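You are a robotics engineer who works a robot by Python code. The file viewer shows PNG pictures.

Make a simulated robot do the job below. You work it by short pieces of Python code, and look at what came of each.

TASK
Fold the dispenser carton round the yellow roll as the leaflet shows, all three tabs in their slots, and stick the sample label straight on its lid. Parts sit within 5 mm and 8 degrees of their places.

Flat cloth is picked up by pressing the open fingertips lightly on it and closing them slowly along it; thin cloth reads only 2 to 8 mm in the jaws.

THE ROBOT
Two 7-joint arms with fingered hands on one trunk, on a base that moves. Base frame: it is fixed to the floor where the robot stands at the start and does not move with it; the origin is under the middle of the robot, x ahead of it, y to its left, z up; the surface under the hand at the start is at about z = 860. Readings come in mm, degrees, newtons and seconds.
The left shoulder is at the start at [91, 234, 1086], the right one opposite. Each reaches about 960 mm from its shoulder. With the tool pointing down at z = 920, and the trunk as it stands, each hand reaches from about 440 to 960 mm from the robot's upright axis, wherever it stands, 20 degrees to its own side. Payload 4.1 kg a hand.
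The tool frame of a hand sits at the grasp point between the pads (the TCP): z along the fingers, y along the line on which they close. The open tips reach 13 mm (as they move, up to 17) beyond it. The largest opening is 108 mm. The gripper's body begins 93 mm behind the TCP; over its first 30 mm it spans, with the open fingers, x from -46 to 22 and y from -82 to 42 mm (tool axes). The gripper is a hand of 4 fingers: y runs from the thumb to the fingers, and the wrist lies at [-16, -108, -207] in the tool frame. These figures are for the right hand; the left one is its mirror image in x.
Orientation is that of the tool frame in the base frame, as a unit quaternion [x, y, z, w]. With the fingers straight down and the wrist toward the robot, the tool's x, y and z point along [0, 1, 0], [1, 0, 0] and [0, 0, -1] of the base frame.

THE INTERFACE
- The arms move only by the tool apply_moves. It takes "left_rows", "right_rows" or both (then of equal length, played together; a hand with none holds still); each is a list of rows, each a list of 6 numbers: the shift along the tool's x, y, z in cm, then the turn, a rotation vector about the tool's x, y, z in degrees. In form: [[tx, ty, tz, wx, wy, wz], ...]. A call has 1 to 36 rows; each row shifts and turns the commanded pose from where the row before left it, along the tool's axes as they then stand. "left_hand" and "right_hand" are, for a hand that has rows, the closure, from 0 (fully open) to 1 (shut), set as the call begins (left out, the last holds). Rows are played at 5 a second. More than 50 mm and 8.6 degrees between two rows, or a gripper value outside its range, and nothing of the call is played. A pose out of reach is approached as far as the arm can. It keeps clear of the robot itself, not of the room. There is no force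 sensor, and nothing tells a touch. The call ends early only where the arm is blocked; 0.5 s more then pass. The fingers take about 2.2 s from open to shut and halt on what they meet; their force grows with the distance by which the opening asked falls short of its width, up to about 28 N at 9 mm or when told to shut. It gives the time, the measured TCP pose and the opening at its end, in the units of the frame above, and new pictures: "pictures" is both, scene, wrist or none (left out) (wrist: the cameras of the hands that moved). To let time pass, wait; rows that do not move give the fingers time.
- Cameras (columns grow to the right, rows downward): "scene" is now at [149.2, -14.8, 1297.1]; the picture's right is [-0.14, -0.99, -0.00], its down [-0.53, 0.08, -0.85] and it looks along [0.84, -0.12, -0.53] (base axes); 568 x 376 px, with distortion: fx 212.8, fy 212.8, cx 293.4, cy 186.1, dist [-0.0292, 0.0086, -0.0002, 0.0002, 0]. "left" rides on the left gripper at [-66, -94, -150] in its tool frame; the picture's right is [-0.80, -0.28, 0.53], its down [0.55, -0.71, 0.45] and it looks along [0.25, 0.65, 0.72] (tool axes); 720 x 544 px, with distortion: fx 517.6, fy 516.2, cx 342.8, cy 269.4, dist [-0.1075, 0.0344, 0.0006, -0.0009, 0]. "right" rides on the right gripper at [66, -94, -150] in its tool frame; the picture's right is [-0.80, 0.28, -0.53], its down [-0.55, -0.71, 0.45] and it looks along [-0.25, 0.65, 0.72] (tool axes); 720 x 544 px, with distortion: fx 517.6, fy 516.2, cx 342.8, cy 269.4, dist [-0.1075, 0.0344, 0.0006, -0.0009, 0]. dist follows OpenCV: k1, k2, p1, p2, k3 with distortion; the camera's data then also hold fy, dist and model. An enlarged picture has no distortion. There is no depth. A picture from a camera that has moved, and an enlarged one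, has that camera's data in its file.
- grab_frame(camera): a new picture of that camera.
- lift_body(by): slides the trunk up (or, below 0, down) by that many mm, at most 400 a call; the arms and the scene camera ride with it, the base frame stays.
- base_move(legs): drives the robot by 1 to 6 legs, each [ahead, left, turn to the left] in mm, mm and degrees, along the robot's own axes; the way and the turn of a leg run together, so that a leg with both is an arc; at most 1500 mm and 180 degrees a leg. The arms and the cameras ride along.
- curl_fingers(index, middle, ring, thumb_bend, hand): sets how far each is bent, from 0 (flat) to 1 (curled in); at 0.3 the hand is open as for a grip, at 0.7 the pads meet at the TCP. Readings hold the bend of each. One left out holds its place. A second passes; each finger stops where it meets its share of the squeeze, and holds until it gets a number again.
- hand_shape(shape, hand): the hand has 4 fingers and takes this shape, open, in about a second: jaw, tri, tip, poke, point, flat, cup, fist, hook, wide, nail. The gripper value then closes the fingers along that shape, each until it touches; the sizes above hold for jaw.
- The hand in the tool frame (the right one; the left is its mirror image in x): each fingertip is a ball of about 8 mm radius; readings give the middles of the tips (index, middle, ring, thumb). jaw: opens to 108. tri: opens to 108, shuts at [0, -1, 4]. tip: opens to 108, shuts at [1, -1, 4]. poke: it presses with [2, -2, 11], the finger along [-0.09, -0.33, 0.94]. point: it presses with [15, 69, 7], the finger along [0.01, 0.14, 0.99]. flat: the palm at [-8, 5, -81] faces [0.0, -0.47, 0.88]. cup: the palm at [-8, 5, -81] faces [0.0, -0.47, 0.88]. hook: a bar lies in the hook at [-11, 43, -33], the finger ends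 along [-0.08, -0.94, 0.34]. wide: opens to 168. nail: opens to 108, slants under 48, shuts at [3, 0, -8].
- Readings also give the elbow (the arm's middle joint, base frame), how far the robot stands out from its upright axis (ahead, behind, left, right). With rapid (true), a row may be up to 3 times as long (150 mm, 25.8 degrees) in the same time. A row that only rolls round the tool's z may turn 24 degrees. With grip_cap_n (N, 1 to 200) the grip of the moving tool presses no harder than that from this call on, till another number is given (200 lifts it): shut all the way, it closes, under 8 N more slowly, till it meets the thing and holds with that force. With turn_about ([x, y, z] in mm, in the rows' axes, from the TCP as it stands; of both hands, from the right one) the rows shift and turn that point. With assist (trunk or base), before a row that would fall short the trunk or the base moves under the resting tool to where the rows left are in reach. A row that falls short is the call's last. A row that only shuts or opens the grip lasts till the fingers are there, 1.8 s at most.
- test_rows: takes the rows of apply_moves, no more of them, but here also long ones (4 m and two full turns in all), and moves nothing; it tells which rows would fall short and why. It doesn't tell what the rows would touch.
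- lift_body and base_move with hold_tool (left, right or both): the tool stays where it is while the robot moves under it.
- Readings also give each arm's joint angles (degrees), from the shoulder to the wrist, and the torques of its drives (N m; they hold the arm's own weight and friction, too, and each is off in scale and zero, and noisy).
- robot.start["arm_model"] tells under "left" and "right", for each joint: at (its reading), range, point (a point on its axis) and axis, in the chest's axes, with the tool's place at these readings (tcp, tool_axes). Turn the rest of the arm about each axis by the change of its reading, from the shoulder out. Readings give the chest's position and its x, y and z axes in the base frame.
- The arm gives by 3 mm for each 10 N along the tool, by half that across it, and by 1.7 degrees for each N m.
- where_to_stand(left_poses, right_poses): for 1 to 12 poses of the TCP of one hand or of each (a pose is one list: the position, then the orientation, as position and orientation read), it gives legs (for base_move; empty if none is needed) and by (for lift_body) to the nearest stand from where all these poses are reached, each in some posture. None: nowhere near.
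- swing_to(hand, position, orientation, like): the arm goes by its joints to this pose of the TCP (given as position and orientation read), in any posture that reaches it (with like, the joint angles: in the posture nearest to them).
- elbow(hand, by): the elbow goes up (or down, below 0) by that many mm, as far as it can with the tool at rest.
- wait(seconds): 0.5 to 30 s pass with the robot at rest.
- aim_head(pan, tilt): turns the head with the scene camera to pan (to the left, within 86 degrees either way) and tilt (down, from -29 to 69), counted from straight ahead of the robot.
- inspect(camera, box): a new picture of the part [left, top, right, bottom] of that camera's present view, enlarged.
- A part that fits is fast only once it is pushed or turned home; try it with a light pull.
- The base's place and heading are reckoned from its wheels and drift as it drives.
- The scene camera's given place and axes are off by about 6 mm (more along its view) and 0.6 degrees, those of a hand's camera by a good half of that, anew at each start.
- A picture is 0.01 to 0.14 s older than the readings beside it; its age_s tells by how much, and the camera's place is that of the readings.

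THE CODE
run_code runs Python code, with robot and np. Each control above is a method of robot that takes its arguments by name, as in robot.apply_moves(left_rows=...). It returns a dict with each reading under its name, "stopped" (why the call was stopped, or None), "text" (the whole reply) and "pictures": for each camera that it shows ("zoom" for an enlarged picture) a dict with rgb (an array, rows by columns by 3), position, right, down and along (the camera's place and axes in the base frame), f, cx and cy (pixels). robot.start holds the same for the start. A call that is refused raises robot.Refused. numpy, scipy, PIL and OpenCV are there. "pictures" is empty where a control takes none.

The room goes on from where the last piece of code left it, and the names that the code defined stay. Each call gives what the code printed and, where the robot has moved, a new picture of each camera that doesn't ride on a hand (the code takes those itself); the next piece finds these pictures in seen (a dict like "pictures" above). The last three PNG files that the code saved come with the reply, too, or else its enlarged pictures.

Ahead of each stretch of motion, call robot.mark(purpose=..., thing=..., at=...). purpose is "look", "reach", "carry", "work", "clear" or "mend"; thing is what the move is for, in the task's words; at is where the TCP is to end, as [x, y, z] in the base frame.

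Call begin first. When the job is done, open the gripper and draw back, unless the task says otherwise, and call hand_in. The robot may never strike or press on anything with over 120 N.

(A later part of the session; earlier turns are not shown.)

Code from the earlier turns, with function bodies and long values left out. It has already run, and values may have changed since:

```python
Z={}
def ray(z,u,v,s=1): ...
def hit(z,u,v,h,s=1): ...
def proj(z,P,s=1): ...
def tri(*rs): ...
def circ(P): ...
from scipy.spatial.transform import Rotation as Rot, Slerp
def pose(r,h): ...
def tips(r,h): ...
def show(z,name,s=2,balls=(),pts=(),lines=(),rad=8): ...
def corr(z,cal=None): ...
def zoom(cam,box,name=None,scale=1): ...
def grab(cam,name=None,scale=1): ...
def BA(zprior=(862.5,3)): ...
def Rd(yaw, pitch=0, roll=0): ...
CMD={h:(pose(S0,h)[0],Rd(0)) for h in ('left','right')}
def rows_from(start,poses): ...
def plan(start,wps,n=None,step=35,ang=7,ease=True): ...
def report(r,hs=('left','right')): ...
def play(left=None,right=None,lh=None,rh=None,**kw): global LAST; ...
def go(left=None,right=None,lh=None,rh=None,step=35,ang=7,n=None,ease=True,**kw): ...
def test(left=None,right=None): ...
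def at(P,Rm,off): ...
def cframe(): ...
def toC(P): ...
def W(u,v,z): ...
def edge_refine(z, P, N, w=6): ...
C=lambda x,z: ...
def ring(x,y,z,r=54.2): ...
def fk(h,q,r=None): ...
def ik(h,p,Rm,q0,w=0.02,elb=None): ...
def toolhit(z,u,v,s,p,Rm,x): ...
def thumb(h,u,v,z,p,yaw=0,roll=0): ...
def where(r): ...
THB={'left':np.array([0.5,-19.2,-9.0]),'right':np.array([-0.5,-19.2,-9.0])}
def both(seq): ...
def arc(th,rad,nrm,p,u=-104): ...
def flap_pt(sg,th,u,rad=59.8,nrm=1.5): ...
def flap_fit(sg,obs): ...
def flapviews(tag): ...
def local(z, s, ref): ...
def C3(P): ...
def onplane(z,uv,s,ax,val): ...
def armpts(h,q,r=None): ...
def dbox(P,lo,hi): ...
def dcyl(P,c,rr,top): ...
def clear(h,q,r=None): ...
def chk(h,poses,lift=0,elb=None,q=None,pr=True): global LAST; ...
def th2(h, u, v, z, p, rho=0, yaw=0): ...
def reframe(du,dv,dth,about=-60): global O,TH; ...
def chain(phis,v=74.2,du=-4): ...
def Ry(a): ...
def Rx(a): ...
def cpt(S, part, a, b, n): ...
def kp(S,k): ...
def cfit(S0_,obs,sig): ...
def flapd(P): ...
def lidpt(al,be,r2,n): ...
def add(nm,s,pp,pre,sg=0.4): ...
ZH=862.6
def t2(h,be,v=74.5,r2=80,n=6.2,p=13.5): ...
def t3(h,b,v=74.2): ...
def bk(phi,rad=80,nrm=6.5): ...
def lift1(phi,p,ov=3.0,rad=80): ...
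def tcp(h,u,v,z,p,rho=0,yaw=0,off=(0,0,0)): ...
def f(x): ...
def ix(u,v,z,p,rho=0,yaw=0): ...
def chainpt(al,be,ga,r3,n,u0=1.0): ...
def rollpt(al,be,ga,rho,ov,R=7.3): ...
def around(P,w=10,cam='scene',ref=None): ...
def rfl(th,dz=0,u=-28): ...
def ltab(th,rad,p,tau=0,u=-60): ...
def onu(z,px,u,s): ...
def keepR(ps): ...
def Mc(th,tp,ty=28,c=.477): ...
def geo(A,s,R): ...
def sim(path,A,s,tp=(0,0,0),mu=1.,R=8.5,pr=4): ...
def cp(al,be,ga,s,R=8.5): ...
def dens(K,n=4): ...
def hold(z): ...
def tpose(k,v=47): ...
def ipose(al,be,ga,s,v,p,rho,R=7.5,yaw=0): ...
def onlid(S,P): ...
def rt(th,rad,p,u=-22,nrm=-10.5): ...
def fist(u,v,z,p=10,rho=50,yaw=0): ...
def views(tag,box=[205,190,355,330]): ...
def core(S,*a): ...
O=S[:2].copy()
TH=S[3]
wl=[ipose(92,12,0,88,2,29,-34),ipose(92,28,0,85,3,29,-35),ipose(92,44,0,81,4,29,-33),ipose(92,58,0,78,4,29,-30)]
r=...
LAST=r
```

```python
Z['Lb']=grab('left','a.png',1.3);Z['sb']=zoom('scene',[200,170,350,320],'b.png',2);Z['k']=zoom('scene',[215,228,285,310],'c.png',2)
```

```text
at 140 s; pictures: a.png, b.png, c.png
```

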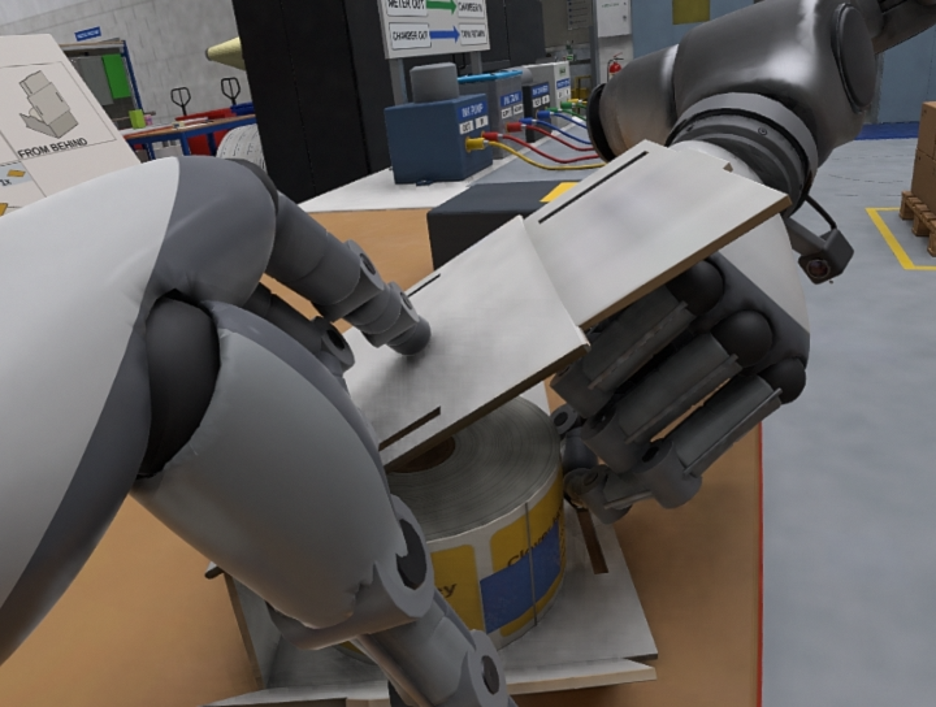

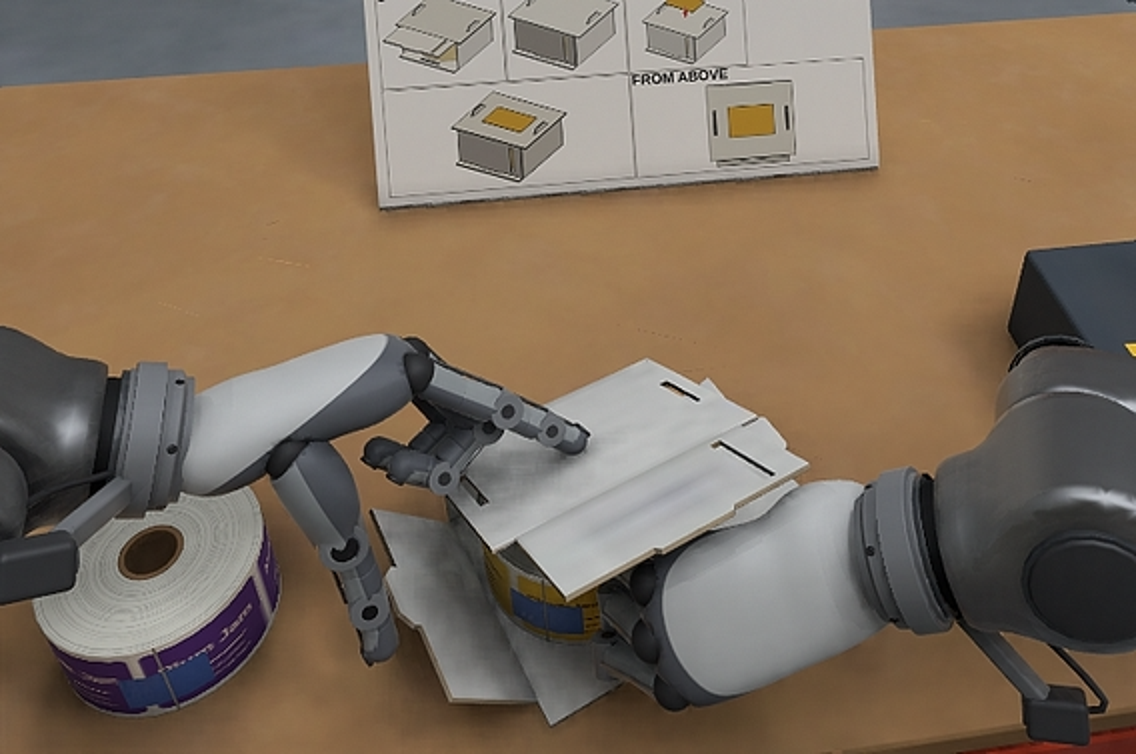

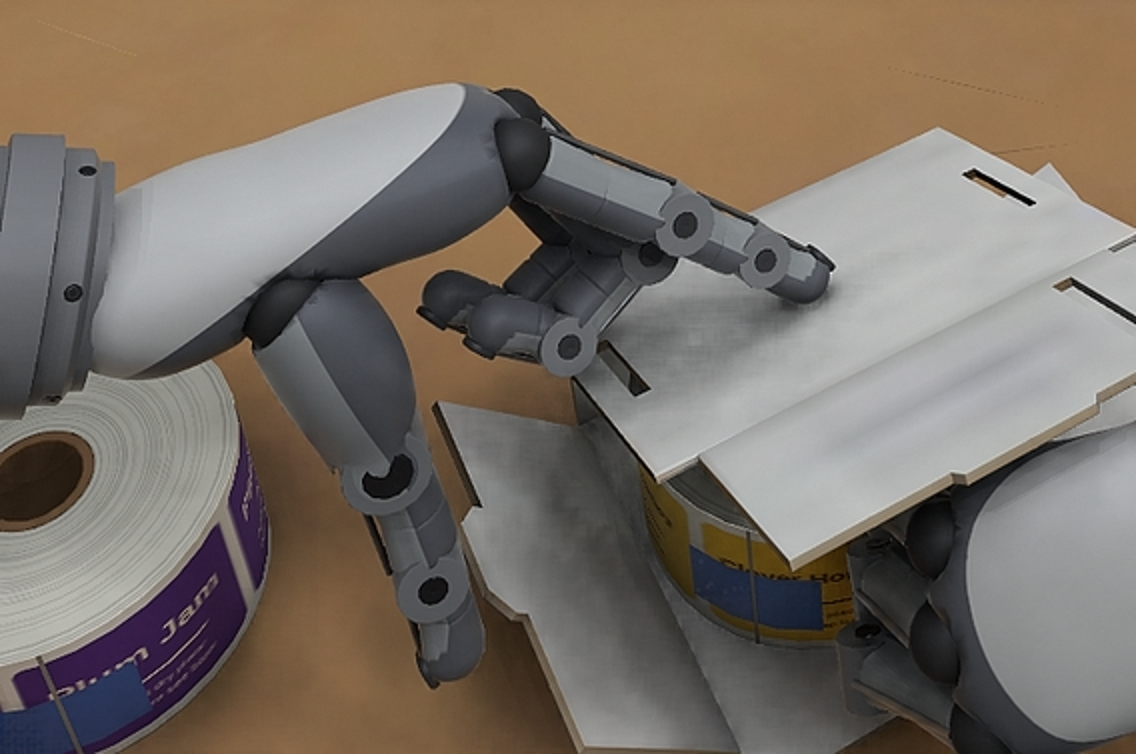

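```python
S=cfit([*O,ZH,TH,0,0,45,21,92,58,0],[(Z['sb'],2,dict(baseFL=(551,723),RsB=(709,378),LsB=(371,510),LsF=(449,698),lidNR_o=(646,359),lidFL_o=(497,551),frFL_o=(566,596),frFR_o=(808,464),sr4_o=(669,380))),
 (Z['k'],2,dict(lidNL_o=(570,379),lidFL_o=(659,477),frFL_o=(792,562),LsB=(437,402),sl4_o=(598,343),sl1_o=(634,396),sl2_o=(651,390),lidNR_o=(938,127))),
 (Z['Lb'],1.3,dict(baseFL=(655,654),lidFL_o=(587,343),lidFR_o=(519,216),frFL_o=(786,196),frFR_o=(647,141),sl1_o=(441,413)))],[5,5,.5,3,.3,.3,5,5,10,10,5])
print(toC(S[:3]),S[3]-TH,'idx',onlid(S,tips(LAST,'left')[0]))
p,Rm=pose(LAST,'left');zc=corr(Z['k'])
def ontool(zc,px,x,s,p,Rm):
    o,d=ray(zc,*px,s);o=Rm.T@(o-p);d=Rm.T@d;return o+d*(x-o[0])/d[0]
for n_,px,x in [('midDIP',(568,346),0),('midPIP',(648,259),0),('midtip',(497,322),9.5),('idxPIP',(685,226),-15),('idxDIP',(765,260),-13),('idxtip',(805,275),-3),('MCP',(520,153),-9),('thIP',(432,590),-2),('thMP',(386,478),-5),('thtip',(450,650),8)]: print(n_,ontool(zc,px,x,2,p,Rm))
```

```text
x 573.1±0.6, y -9.3±0.5, z 862.3±0.4, yaw 22.4±0.1, tilt 0.0±0.2, roll -0.0±0.1, L 44.1±0.3, R 18.4±0.8, back 91.7±0.4, lid 60.1±0.5, front 0.4±0.4 cams [ 0.3 -0.1 -0.4  0.2 -0.4 -0.2 -0.5  0.5  0. ]
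   off scene LsF [1.  0.5]
   off scene lidFL_o [-1.8 -0.8]
   off scene sr4_o [-4.6  2.8]
   off scene lidNL_o [-12.9 -20.1]
   off scene sl4_o [-0.8  1.2]
   off scene sl1_o [1.2 0.5]
   off scene sl2_o [1.1 0. ]
[ 1.4 -0.6] 0.6925044145398438 idx (np.float64(6.5), np.float64(73.1))
midDIP [  0.    4.5 -34.5]
midPIP [  0.   34.2 -33.2]
midtip [  9.5  -3.1 -50.6]
idxPIP [-15.   46.5 -37.7]
idxDIP [-13.   54.1 -12.3]
idxtip [-3.  58.8  5. ]
MCP [ -9.   32.4 -83.8]
thIP [ -2.  -60.  -20.3]
thMP [ -5.  -46.2 -51.2]
thtip [  8.  -70.2  -0.7]
at 140 s; pictures: none, as the robot has not moved
```

```python
O=S[:2].copy();TH=S[3]
IDX=np.array([-8.6,60,3.8])
wr=[fist(-140,-25,897,10,48),fist(-140,-105,915,10,38),fist(-85,-150,925,10,15,-18),th2('right',-16,160,905,10,0,-33)]
def rt(th,rad,p,u=-14,nrm=-10.5,yaw=-33): a=arc(th,rad,nrm,p,u);return th2('right',*a,0,yaw)
chk('right',wr+[th2('right',-14,132,871.5,10,0,-33),rt(19,52,10),rt(35,52,12),rt(55,50,17),rt(75,48,21),rt(90,46,22)])
wl=[ipose(92,64,0,72,25,31,-15),ipose(92,68,0,71,47,33,0)]
chk('left',wl+[ipose(92,68,0,71,3,33,0),ipose(90,90,0,68,-4,18,0)])
```

```text
right [460. -82. 894.] [ 33.  65. -55. 121. -78.  26.  78.] 0.0 elb 1047 [(50, 'cam', 'table'), (68, 'forearm', 'label')]
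right [ 490. -156.  911.] [ 32.  70. -48. 114. -61.  41.  71.] 0.0 elb 1077 [(43, 'housing', 'label'), (48, 'housing', 'disp')]
right [ 556. -178.  918.] [ 45.  67. -55.  98. -55.  49.  95.] 0.0 elb 1099 [(52, 'housing', 'label'), (53, 'housing', 'disp')]
right [ 622. -143.  899.] [ 57.  58. -64.  84. -60.  50. 118.] 0.0 elb 1106 [(54, 'housing', 'disp'), (69, 'forearm', 'disp')]
right [ 613. -117.  866.] [ 56.  55. -66.  84. -63.  46. 120.] 0.0 elb 1087 [(35, 'housing', 'disp'), (40, 'forearm', 'disp')]
right [ 606. -100.  864.] [ 57.  54. -67.  86. -64.  44. 123.] 0.0 elb 1087 [(44, 'housing', 'disp'), (45, 'forearm', 'disp')]
right [605. -96. 879.] [ 56.  54. -66.  87. -63.  44. 122.] 0.0 elb 1089 [(50, 'housing', 'disp'), (52, 'forearm', 'disp')]
right [601. -85. 895.] [ 54.  54. -63.  89. -60.  42. 120.] 0.0 elb 1078 [(48, 'forearm', 'disp'), (50, 'housing', 'disp')]
right [595. -71. 905.] [ 52.  54. -61.  91. -59.  40. 119.] 0.0 elb 1067 [(44, 'forearm', 'disp'), (47, 'forearm', 'label')]
right [591. -60. 908.] [ 52.  53. -61.  92. -59.  39. 120.] 0.0 elb 1065 [(45, 'forearm', 'disp'), (48, 'forearm', 'label')]
left [484.  39. 932.] [ 37.  60. -55. 135.  60. -25.  20.] 0.0 elb 1035 [(59, 'hand', 'purple'), (87, 'housing', 'purple')]
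left [481.  61. 927.] [ 29.  60. -51. 138.  45. -26.  15.] 0.0 elb 1013 [(63, 'hand', 'purple'), (94, 'housing', 'purple')]
left [498.  20. 927.] [ 32.  52. -52. 135.  42. -31.  17.] 0.0 elb 984 [(63, 'hand', 'purple'), (84, 'housing', 'purple')]
left [496.  18. 918.] [ 43.  51. -57. 135.  47. -47.  22.] 0.0 elb 1018 [(84, 'hand', 'purple'), (99, 'hand', 'flap')]
at 140 s; pictures: none, as the robot has not moved
```

```python
wr=[fist(-138,-22,891,10,48),fist(-143,-100,897,10,48),fist(-125,-150,922,10,30,-8),fist(-70,-165,925,10,10,-24),th2('right',-18,165,900,10,0,-33)]
chk('right',wr)
rs=plan(CMD['right'],wr,None,30,7);n=len(rs);print(n)
wl=[ipose(92,64,0,73,25,31,-15,yaw=5),ipose(92,68,0,73,47,33,0,yaw=10)]
ls=plan(CMD['left'],wl,n-6);ls=[CMD['left']]*6+ls
robot.mark(purpose='reach',thing='right side flap of the carton',at=list(wr[-1][0]))
r=play(left=ls,right=rs,rh=0.78);where(r)
r=robot.curl_fingers(index=1.0,hand='right');print(r['time_s'],r['right_bend'],r['right_fingertips'])
r=robot.curl_fingers(thumb_bend=0.6,hand='left');LAST=r;print(r['time_s'],r['left_bend'],r['left_fingertips'],r['right_bend'],r['right_fingertips']);where(r);views('a',[200,170,350,320])
```

```text
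right [460. -78. 888.] [ 33.  64. -55. 121. -78.  26.  78.] 0.0 elb 1043 [(44, 'cam', 'table'), (66, 'forearm', 'label')]
right [ 485. -152.  894.] [ 22.  68. -42. 115. -62.  36.  59.] 0.0 elb 1041 [(24, 'housing', 'label'), (41, 'housing', 'disp')]
right [ 520. -193.  917.] [ 33.  71. -46. 107. -55.  46.  75.] 0.0 elb 1083 [(36, 'housing', 'label'), (41, 'housing', 'disp')]
right [ 575. -187.  918.] [ 47.  66. -55.  94. -56.  50. 103.] 0.0 elb 1101 [(57, 'housing', 'disp'), (58, 'housing', 'label')]
right [ 622. -149.  894.] [ 56.  58. -63.  83. -60.  50. 118.] 0.0 elb 1100 [(48, 'housing', 'disp'), (64, 'forearm', 'disp')]
15
t 143.9 stopped None
left [490.2  62.  926.9] err [ 1.7  0.9 -0.6] rot [-0.3 -0.2 -0. ] open 119.1 q [46, 68, -64, 135, 79, -14, -12] elbow [281.0, 556.0, 1102.0]
right [ 620.9 -148.1  895.4] err [-1.4  0.7  0.9] rot [-0.1  0.  -0. ] open 24.9 q [62, 61, -74, 86, -52, 44, 114] elbow [356.0, -508.0, 1133.0]
left thumb [-31.9 153.2] 889.6 idx [-70.7  46.1] 957.9 [7.7, -68.8, -0.6] [-11.9, 62.4, 3.9] [12.79, 10.26, 11.07, 2.3, -0.96, 0.59, 0.21]
right thumb [ -19.9 -164.4] 901.1 idx [  -0.7 -129.5] 906.6 [-0.3, -19.8, -9.3] [2.6, 20.3, -7.7] [23.73, 11.58, 9.1, 1.37, 1.27, -0.23, 0.46]
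145.2 [0.83, 0.93, 0.95, 0.3] [[4.8, -7.5, -26.0], [-9.2, -4.1, -50.7], [-26.6, -7.7, -59.7], [-0.3, -19.8, -9.3]]
146.5 [0.29, 0.93, 0.95, 0.36] [[-14.1, 62.7, 3.0], [9.5, -4.0, -51.0], [28.4, -7.4, -60.4], [3.2, -32.3, 5.8]] [0.93, 0.93, 0.95, 0.31] [[4.4, -14.9, -49.9], [-9.2, -4.1, -50.7], [-26.6, -7.7, -59.7], [-0.3, -19.8, -9.3]]
left thumb [-42.1 120.1] 903.9 idx [-72.6  46.4] 958.4 [3.2, -32.3, 5.8] [-14.1, 62.7, 3.0] [12.87, 10.02, 10.75, 1.71, -0.89, 0.6, 0.15]
right thumb [ -19.6 -164.3] 901.0 idx [ -24.9 -163.7] 941.8 [-0.3, -19.8, -9.3] [4.4, -14.9, -49.9] [24.32, 11.08, 8.94, 1.15, 1.3, -0.11, 0.49]
at 146 s; pictures: scene, a.png, b.png, c.png
```

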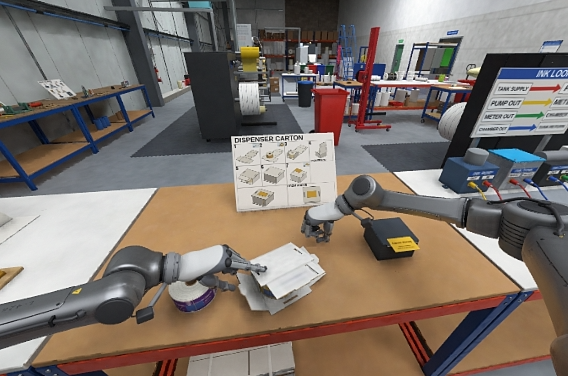

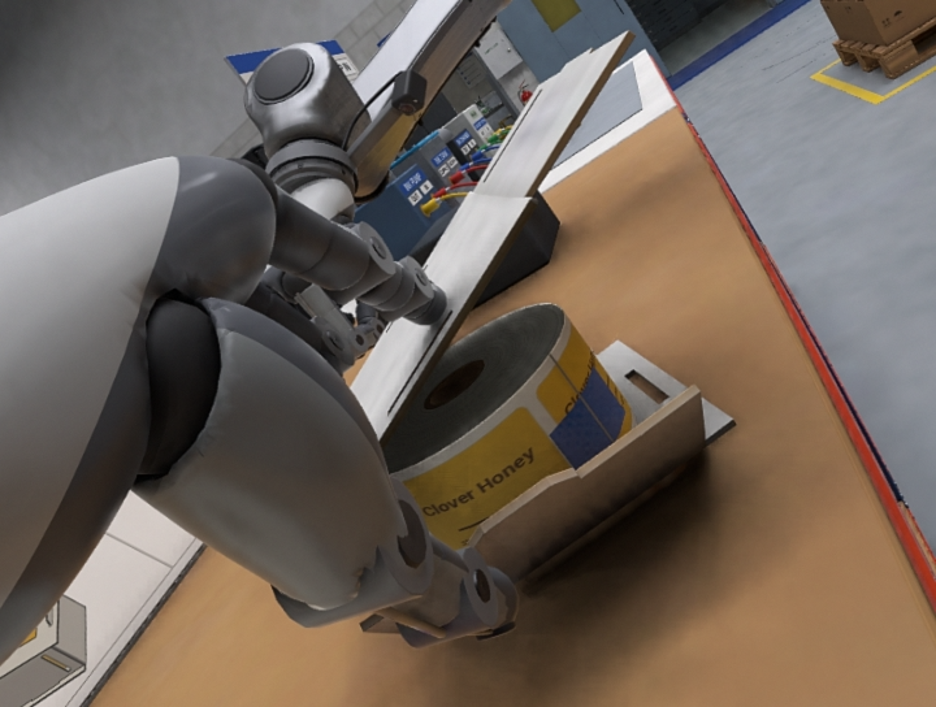

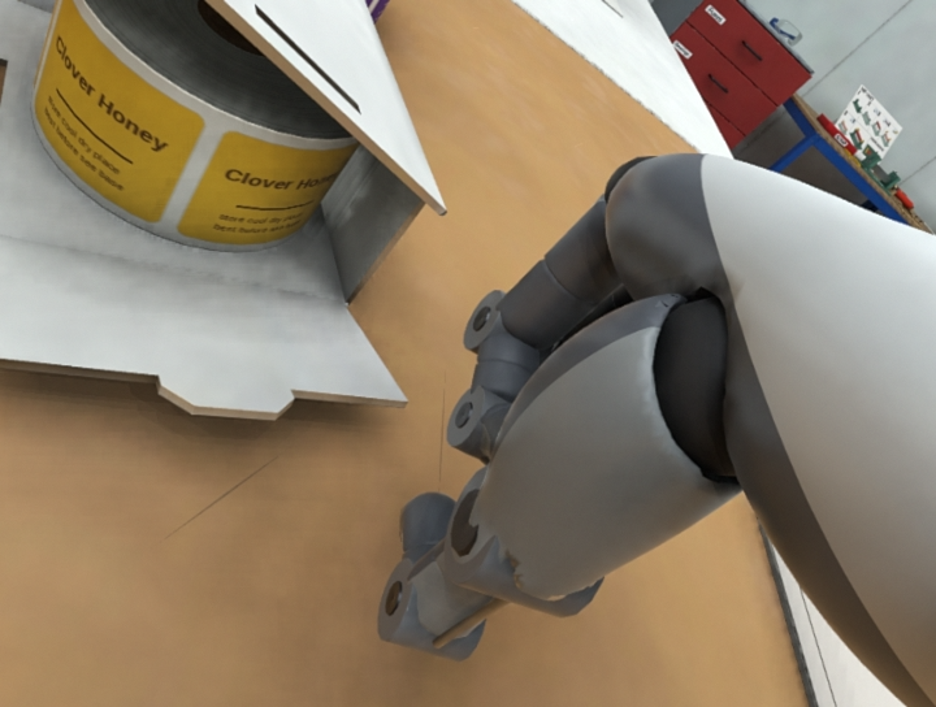

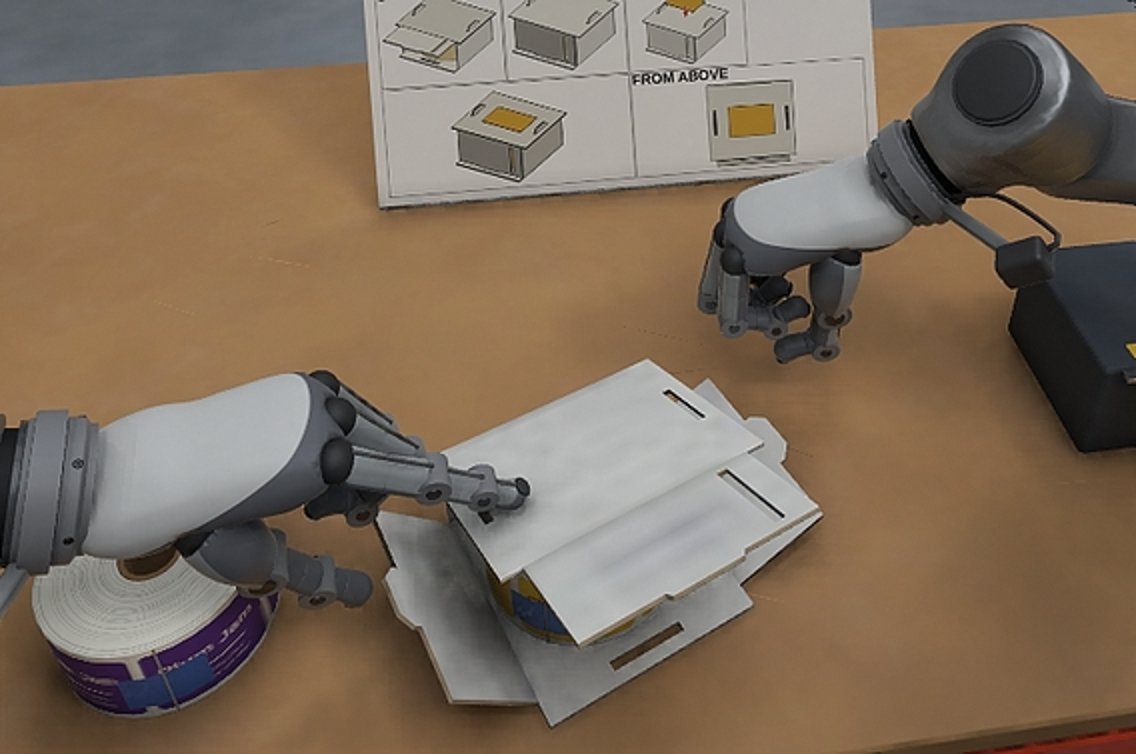

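```python
S=cfit([*O,ZH,TH,0,0,45,19,92,66,0],[(Z['sa'],2,dict(baseFL=(552,724),baseFR=(753,606),s1=(611,664),s2=(680,622),RsB=(709,379),LsF=(450,699),lidNR_o=(648,359),lidFL_o=(504,580),frFL_o=(581,645),frFR_o=(821,511))),
 (Z['Ra'],1.3,dict(RsB=(407,401),Rt1=(291,390),Rt6=(157,375),Rt3=(277,414),Rt4=(195,407),lidNR_o=(445,208),sr2_o=(255,14),sr3_o=(358,111))),
 (Z['La'],1.3,dict(baseFL=(735,419),baseFR=(617,341),lidFL_o=(531,198),frFL_o=(627,31),LsF=(693,386)))],[5,5,.5,3,.3,.3,5,5,10,10,5])
print(toC(S[:3]),S[3]-TH,'idx',onlid(S,tips(LAST,'left')[0]))
print(core(S,(Z['La'],(453,386),1.3),(Z['La'],(453.01,386),1.3)) if 0 else '', (lambda P:Rot.from_euler('z',-S[3],degrees=True).apply(P-S[:3]))(hit(corr(Z['La']),453,386,916.8,1.3)))
```

```text
x 572.2±0.5, y -8.8±0.6, z 863.0±0.4, yaw 22.5±0.1, tilt 0.1±0.2, roll 0.3±0.1, L 45.2±0.4, R 18.8±0.4, back 91.5±0.3, lid 67.1±0.4, front 0.2±0.5 cams [-0.4 -0.5 -0.4  0.4  0.4  0.8 -0.   0.1  0.4]
   off scene baseFL [-0.5  1.1]
   off scene s1 [-0.6 -1.2]
   off scene LsF [1.5 0.5]
   off scene frFR_o [ 0.2 -0.9]
   off left baseFL [-1.2  0.1]
[-0.7  0.9] 0.09734599858459703 idx (np.float64(5.1), np.float64(77.8))
 [-56.3   0.5  53.8]
at 146 s; pictures: none, as the robot has not moved
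```

```python
O=np.array([572.3,-8.8]);TH=22.5
THB['right']=np.array([-0.3,-19.8,-9.3])
ps=[th2('right',-16,155,889,10,0,-33),th2('right',-14,141,876,10,0,-33),th2('right',-14,128,871.2,10,0,-33),rt(19.5,54,10),rt(28,54,11),rt(39,53,13)]
robot.mark(purpose='work',thing='right side flap of the carton',at=list(ps[-1][0]))
r=play(right=ps);where(r);print(r['left_bend'],r['right_bend']);views('a',[200,170,350,320])
```

```text
t 148.2 stopped None
right [603.7 -94.7 883.4] err [-0.6 -0.8 -0.2] rot [-0.1 -0.2 -0.1] open 42.1 q [61, 57, -75, 90, -55, 37, 118] elbow [367.0, -493.0, 1118.0]
left thumb [-45.1 112.6] 913.1 idx [-71.1  46. ] 958.4 [0.8, -20.9, 2.2] [-13.1, 62.6, 2.9] [13.46, 9.24, 11.88, 2.59, -0.8, 0.88, 0.32]
right thumb [ -15.2 -109.5] 888.0 idx [ -19.6 -103.9] 944.7 [-0.3, -19.8, -9.3] [6.2, -4.7, -64.0] [24.36, 9.56, 8.72, 2.9, 1.42, -0.01, 0.42]
[0.29, 0.93, 0.95, 0.58] [1.0, 0.93, 0.95, 0.48]
at 149 s; pictures: scene, a.png, b.png, c.png
```

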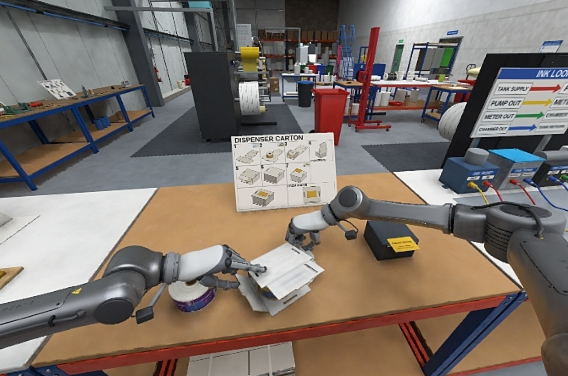

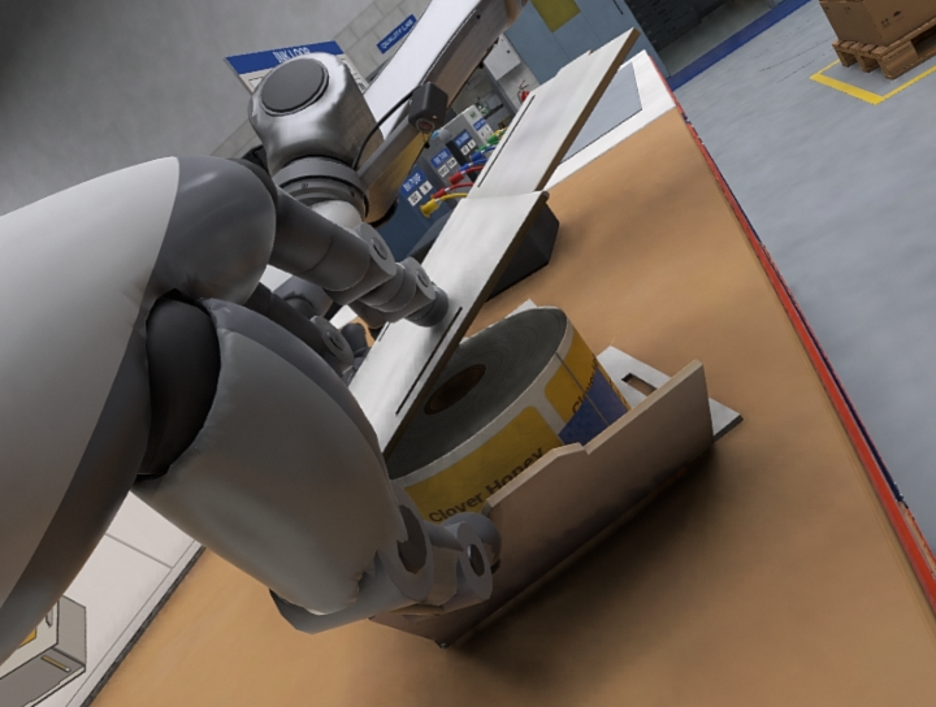

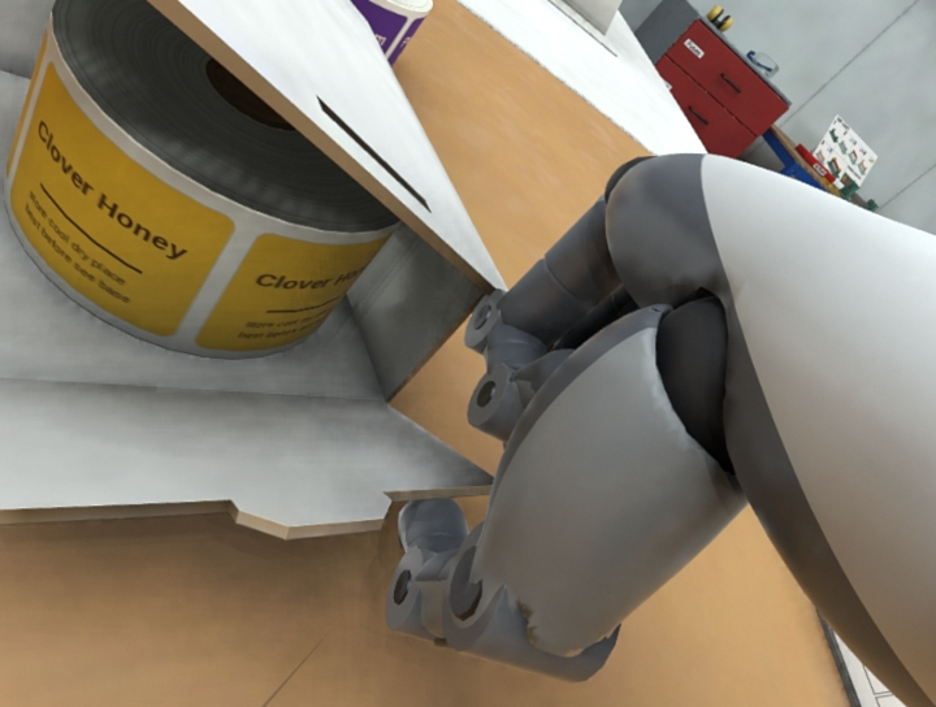

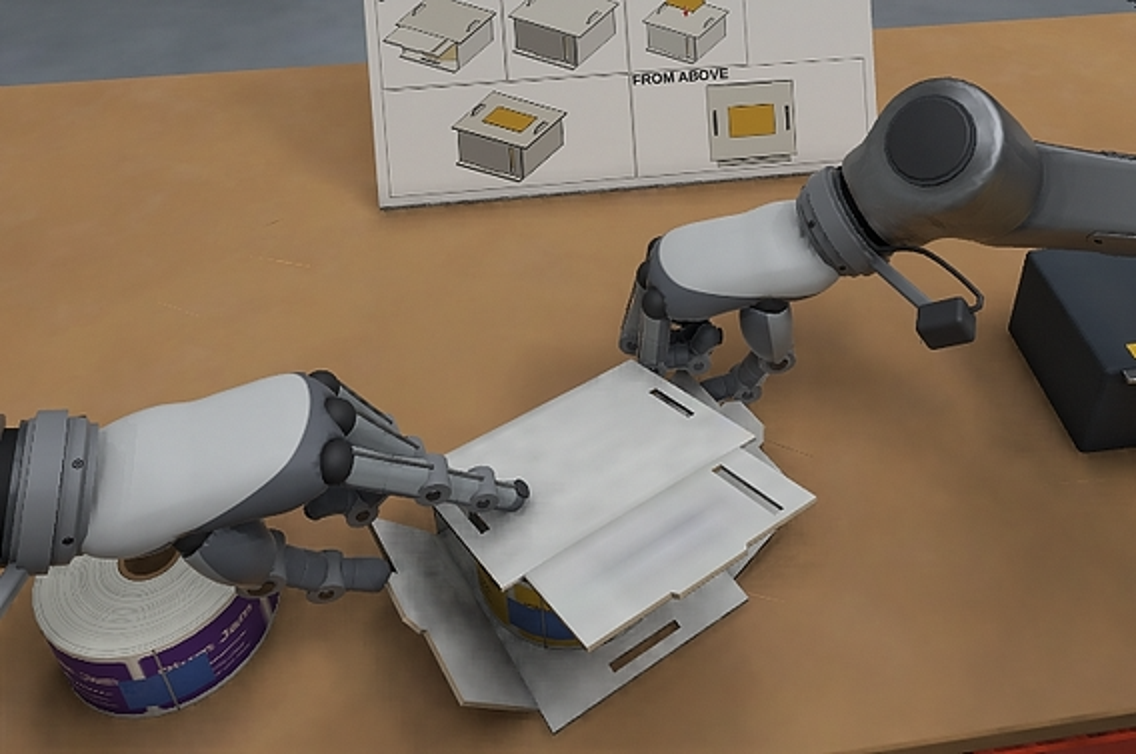

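```python
S=cfit([*O,ZH,TH,0,0,50,39,92,66,0],[(Z['sa'],2,dict(baseFL=(555,731),baseFR=(748,600),s1=(609,667),s2=(675,619),LsF=(464,707),lidNR_o=(633,360),lidFL_o=(504,587),frFL_o=(589,647),frFR_o=(815,495))),
 (Z['Ra'],1.3,dict(Rt1=(386,491),Rt6=(230,500),Rt3=(382,518),Rt4=(291,527),sr2_o=(321,107),sr3_o=(429,211))),
 (Z['La'],1.3,dict(baseFL=(742,416),baseFR=(613,346),lidFL_o=(545,193),frFL_o=(634,29),LsF=(694,360),Lt4=(553,446)))],[8,8,.5,5,.3,.3,10,10,10,10,5])
print(toC(S[:3]),S[3]-TH,'idx',onlid(S,tips(LAST,'left')[0]))
O=S[:2].copy();TH=S[3];where(LAST)
def onflap(S,h,P):
    k='L' if h=='left' else 'R';o=cpt(S,k,0,0,0);n=cpt(S,k,0,0,1)-o;e=cpt(S,k,0,1,0)-o;return 'rad %.1f nrm %.1f'%((P-o)@e,(P-o)@n)
for h in('left','right'):print(h,onflap(S,h,tips(LAST,h)[3]))
p,Rm=pose(LAST,'right')
for n_,q in [('idxPIP',(6,31,-33.5)),('idxDIP',(6,1,-40)),('midPIP',(-9.5,34,-33))]:P=p+Rm@q;print(n_,toC(P),P[2])
print('lid corner',toC(kp(S,'lidNR')),kp(S,'lidNR')[2])
```

```text
x 569.2±0.5, y -1.7±0.6, z 862.5±0.4, yaw 26.0±0.1, tilt 0.2±0.2, roll 0.1±0.1, L 52.0±0.4, R 34.5±0.5, back 91.3±0.3, lid 66.9±0.5, front -0.6±0.5 cams [-0.2  0.3 -0.4  0.5  0.5  0.9 -0.3 -0.8 -0.5]
   off scene s1 [-0.1 -1.4]
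   off scene LsF [ 0.9 -2.8]
   off scene frFR_o [1.1 0.9]
   off left LsF [ 1.  -0.1]
[-0.2  7.8] 3.4874766968219646 idx (np.float64(6.4), np.float64(75.1))
left thumb [-38.4 107.3] 913.1 idx [-68.5  42.5] 958.4 [0.8, -20.9, 2.2] [-13.1, 62.6, 2.9] [13.46, 9.24, 11.88, 2.59, -0.8, 0.88, 0.32]
right thumb [ -22.2 -116.1] 888.0 idx [ -26.2 -110.3] 944.7 [-0.3, -19.8, -9.3] [6.2, -4.7, -64.0] [24.36, 9.56, 8.72, 2.9, 1.42, -0.01, 0.42]
left rad 68.3 nrm -5.5
right rad 60.0 nrm -10.0
idxPIP [ -1.2 -76.9] 923.0156431469652
idxDIP [ -19.5 -101.6] 922.5715405541198
midPIP [ 13.  -83.6] 923.258859772563
lid corner [ -1.5 -72. ] 922.0135194436822
at 149 s; pictures: none, as the robot has not moved
```

```python
THB['left']=np.array([0.8,-20.9,2.2])
YL=13.5;YR=-37
def lt(v,z,p,u=-39): return th2('left',u,v,z,p,0,YL)
def rt(th,rad,p,u=-21,nrm=-10.2,rho=-10): a=arc(th,rad,nrm,p,u);return th2('right',*a,rho,YR)
LP=[lt(112.5,906.5,36.5),lt(112,900,40),lt(106,897,40),lt(98,899.5,40),lt(89,904,40),lt(81,906.5,40),lt(76.5,907.5,40)]
RP=[rt(35.5,59.5,17,rho=-5),rt(38,58,21),rt(45,56,23),rt(56,53,24),rt(68,50,24),rt(78,48,24),rt(84,47,24)]
chk('left',LP);chk('right',RP)
for p,Rm in RP:
    print([ (np.round(toC(p+Rm@q)).tolist(),round((p+Rm@q)[2])) for q in [(6,31,-33.5),(6,1,-40),(-9.5,34,-33),(-9.5,4.5,-34.5)]])
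for p,Rm in LP:
    print([ (np.round(toC(p+Rm@q)).tolist(),round((p+Rm@q)[2])) for q in [IDX,(9.5,4.5,-34.5),(9.5,34,-33),(2,-48,-48)]],round(np.linalg.norm((p+Rm@[2,-48,-48])[:2]-[516,193])))
```

```text
left [486.  67. 921.] [ 44.  68. -62. 134.  90. -12. -23.] 0.0 elb 1094 [(50, 'hand', 'purple'), (58, 'housing', 'purple')]
left [486.  67. 915.] [ 36.  66. -53. 132. 102. -15. -37.] 0.0 elb 1061 [(36, 'hand', 'purple'), (42, 'housing', 'purple')]
left [489.  62. 912.] [ 37.  65. -55. 131. 100. -14. -36.] 0.0 elb 1059 [(33, 'hand', 'purple'), (37, 'housing', 'purple')]
left [492.  55. 915.] [ 39.  64. -56. 131.  97. -13. -32.] 0.0 elb 1060 [(36, 'hand', 'purple'), (36, 'housing', 'purple')]
left [496.  47. 919.] [ 40.  63. -58. 131.  92. -13. -27.] 0.0 elb 1059 [(38, 'housing', 'purple'), (40, 'hand', 'purple')]
left [500.  39. 922.] [ 40.  62. -58. 131.  88. -13. -24.] 0.0 elb 1054 [(39, 'housing', 'purple'), (43, 'hand', 'purple')]
left [502.  35. 923.] [ 40.  61. -58. 130.  86. -13. -22.] 0.0 elb 1051 [(40, 'housing', 'purple'), (44, 'hand', 'purple')]
right [604. -94. 885.] [ 61.  56. -74.  86. -51.  41. 117.] 0.0 elb 1110 [(47, 'forearm', 'disp'), (47, 'housing', 'disp')]
right [603. -91. 887.] [ 60.  55. -74.  85. -48.  43. 118.] 0.0 elb 1105 [(41, 'forearm', 'disp'), (44, 'housing', 'disp')]
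right [601. -87. 892.] [ 59.  55. -72.  86. -47.  42. 117.] 0.0 elb 1100 [(40, 'forearm', 'disp'), (43, 'housing', 'disp')]
right [597. -79. 899.] [ 59.  55. -72.  87. -47.  41. 118.] 0.0 elb 1101 [(45, 'forearm', 'disp'), (49, 'housing', 'disp')]
right [593. -70. 903.] [ 60.  55. -72.  88. -48.  40. 119.] 0.0 elb 1104 [(52, 'forearm', 'disp'), (57, 'housing', 'disp')]
right [589. -63. 905.] [ 60.  55. -73.  89. -48.  39. 121.] 0.0 elb 1106 [(57, 'forearm', 'disp'), (63, 'forearm', 'label')]
right [587. -58. 906.] [ 61.  55. -73.  90. -49.  38. 121.] 0.0 elb 1107 [(59, 'forearm', 'disp'), (65, 'forearm', 'label')]
[([2.0, -79.0], 925), ([-17.0, -103.0], 924), ([16.0, -85.0], 925), ([-2.0, -108.0], 919)]
[([4.0, -78.0], 928), ([-15.0, -103.0], 926), ([18.0, -85.0], 926), ([-0.0, -108.0], 920)]
[([3.0, -74.0], 934), ([-16.0, -98.0], 931), ([17.0, -81.0], 932), ([-1.0, -103.0], 925)]
[([3.0, -66.0], 940), ([-16.0, -90.0], 937), ([17.0, -73.0], 939), ([-1.0, -95.0], 931)]
[([3.0, -56.0], 945), ([-16.0, -80.0], 942), ([17.0, -63.0], 943), ([-1.0, -85.0], 935)]
[([3.0, -48.0], 947), ([-16.0, -72.0], 944), ([17.0, -55.0], 945), ([-1.0, -77.0], 938)]
[([3.0, -43.0], 948), ([-16.0, -67.0], 945), ([17.0, -50.0], 946), ([-1.0, -72.0], 939)]
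[([-65.0, 51.0], 954), ([-31.0, 112.0], 951), ([-37.0, 88.0], 968), ([-27.0, 163.0], 931)] 74
[([-64.0, 53.0], 951), ([-31.0, 114.0], 945), ([-36.0, 91.0], 963), ([-27.0, 164.0], 921)] 73
[([-64.0, 47.0], 948), ([-31.0, 108.0], 942), ([-36.0, 85.0], 960), ([-27.0, 158.0], 918)] 76
[([-64.0, 39.0], 951), ([-31.0, 100.0], 944), ([-36.0, 77.0], 962), ([-27.0, 150.0], 921)] 80
[([-64.0, 30.0], 955), ([-31.0, 91.0], 949), ([-36.0, 68.0], 967), ([-27.0, 141.0], 925)] 86
[([-64.0, 22.0], 958), ([-31.0, 83.0], 951), ([-36.0, 60.0], 969), ([-27.0, 133.0], 928)] 92
[([-64.0, 18.0], 959), ([-31.0, 79.0], 952), ([-36.0, 56.0], 970), ([-27.0, 128.0], 929)] 95
at 149 s; pictures: none, as the robot has not moved
```

```python
RP=[rt(35,59.5,18,rho=-6),rt(37,58.5,23,u=-20.5,rho=-12),rt(45,56,27,u=-20,rho=-14),rt(56,53,27,u=-20,rho=-14),rt(68,50,26,u=-20,rho=-12),rt(78,48,25,u=-20,rho=-10),rt(84,47,25,u=-20,rho=-10)]
chk('right',RP[1:4])
robot.mark(purpose='work',thing='both side flaps of the carton',at=list(LP[-1][0]))
r=play(left=LP,right=RP);where(r);views('a',[200,170,350,320])
```

```text
right [604. -92. 887.] [ 60.  55. -73.  84. -47.  44. 117.] 0.0 elb 1100 [(36, 'forearm', 'disp'), (39, 'housing', 'disp')]
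right [602. -86. 893.] [ 58.  54. -71.  84. -44.  44. 116.] 0.0 elb 1092 [(31, 'forearm', 'disp'), (37, 'housing', 'disp')]
right [598. -78. 899.] [ 59.  54. -72.  85. -45.  43. 118.] 0.0 elb 1096 [(39, 'forearm', 'disp'), (46, 'housing', 'disp')]
t 151.1 stopped None
left [503.4  36.4 923.1] err [1.6 1.  0.2] rot [-0.1 -0.1 -0. ] open 62.9 q [58, 67, -78, 131, 104, 0, -34] elbow [321.0, 536.0, 1135.0]
right [589.6 -56.8 907.2] err [1.7 0.9 0.8] rot [ 0.  0. -0.] open 40.9 q [60, 55, -73, 91, -48, 38, 121] elbow [372.0, -483.0, 1102.0]
left thumb [-39.8  73.6] 912.4 idx [-67.4  17. ] 960.1 [0.1, -15.2, 1.2] [-13.5, 62.5, 4.3] [15.27, 7.58, 11.87, 1.71, -0.85, 1.04, 0.34]
right thumb [-19.8 -76.9] 909.3 idx [-20.1 -80.6] 965.1 [0.2, -21.2, -9.5] [6.0, -6.1, -63.0] [23.94, 9.61, 8.89, 2.72, 1.32, -0.07, 0.55]
at 151 s; pictures: scene, a.png, b.png, c.png
```

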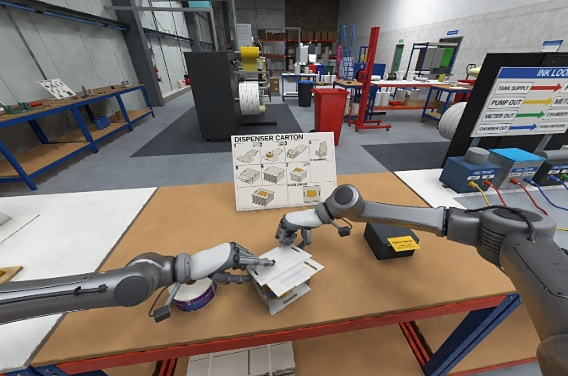

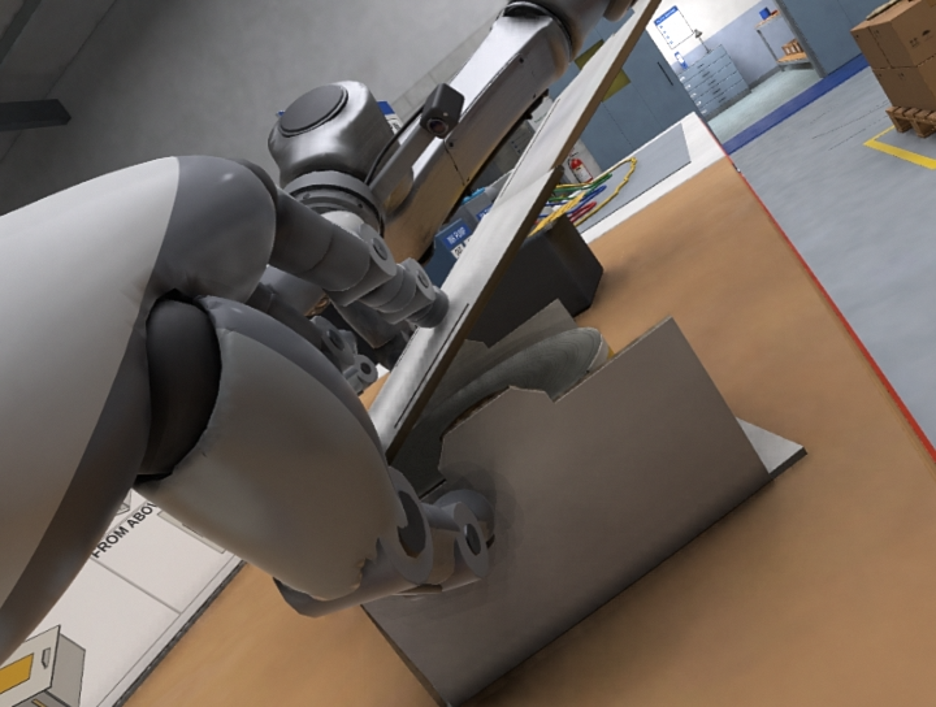

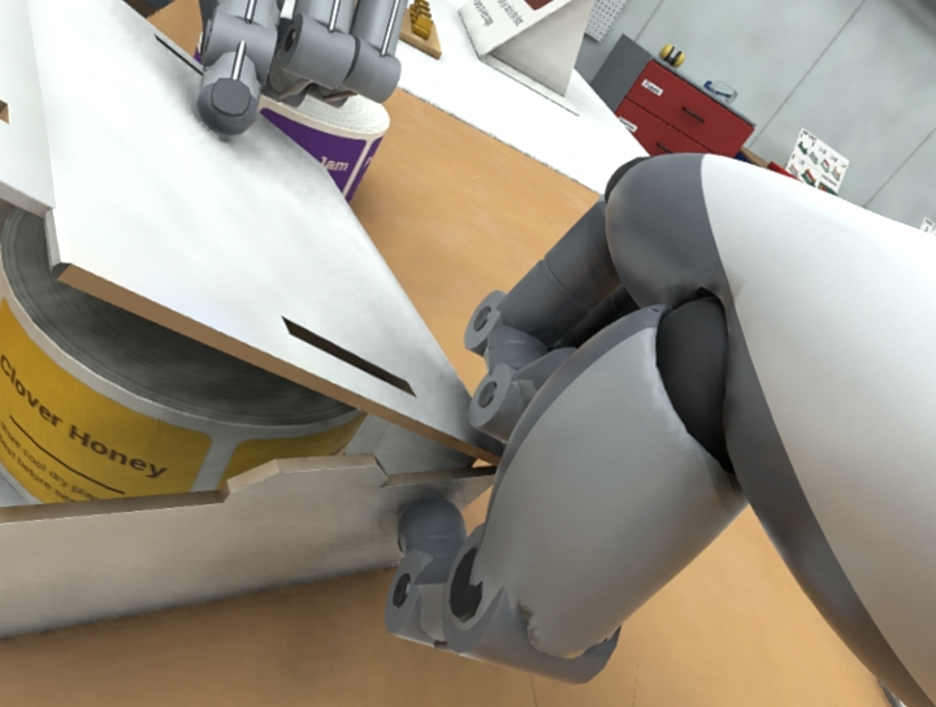

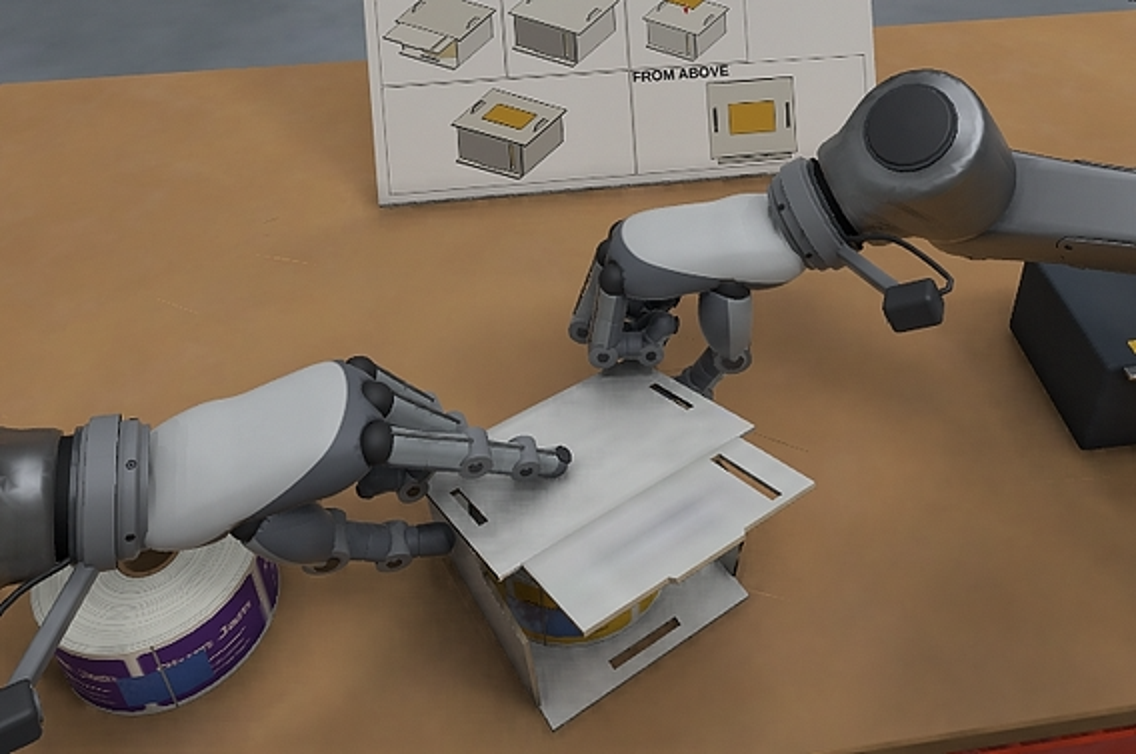

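```python
Z['zl']=zoom('left',[280,200,630,470],'a.png',1.6);Z['zr']=zoom('right',[0,180,390,430],'b.png',1.6);Z['zs']=zoom('scene',[232,235,332,318],'c.png',2)
```

```text
at 151 s; pictures: a.png, b.png, c.png
```

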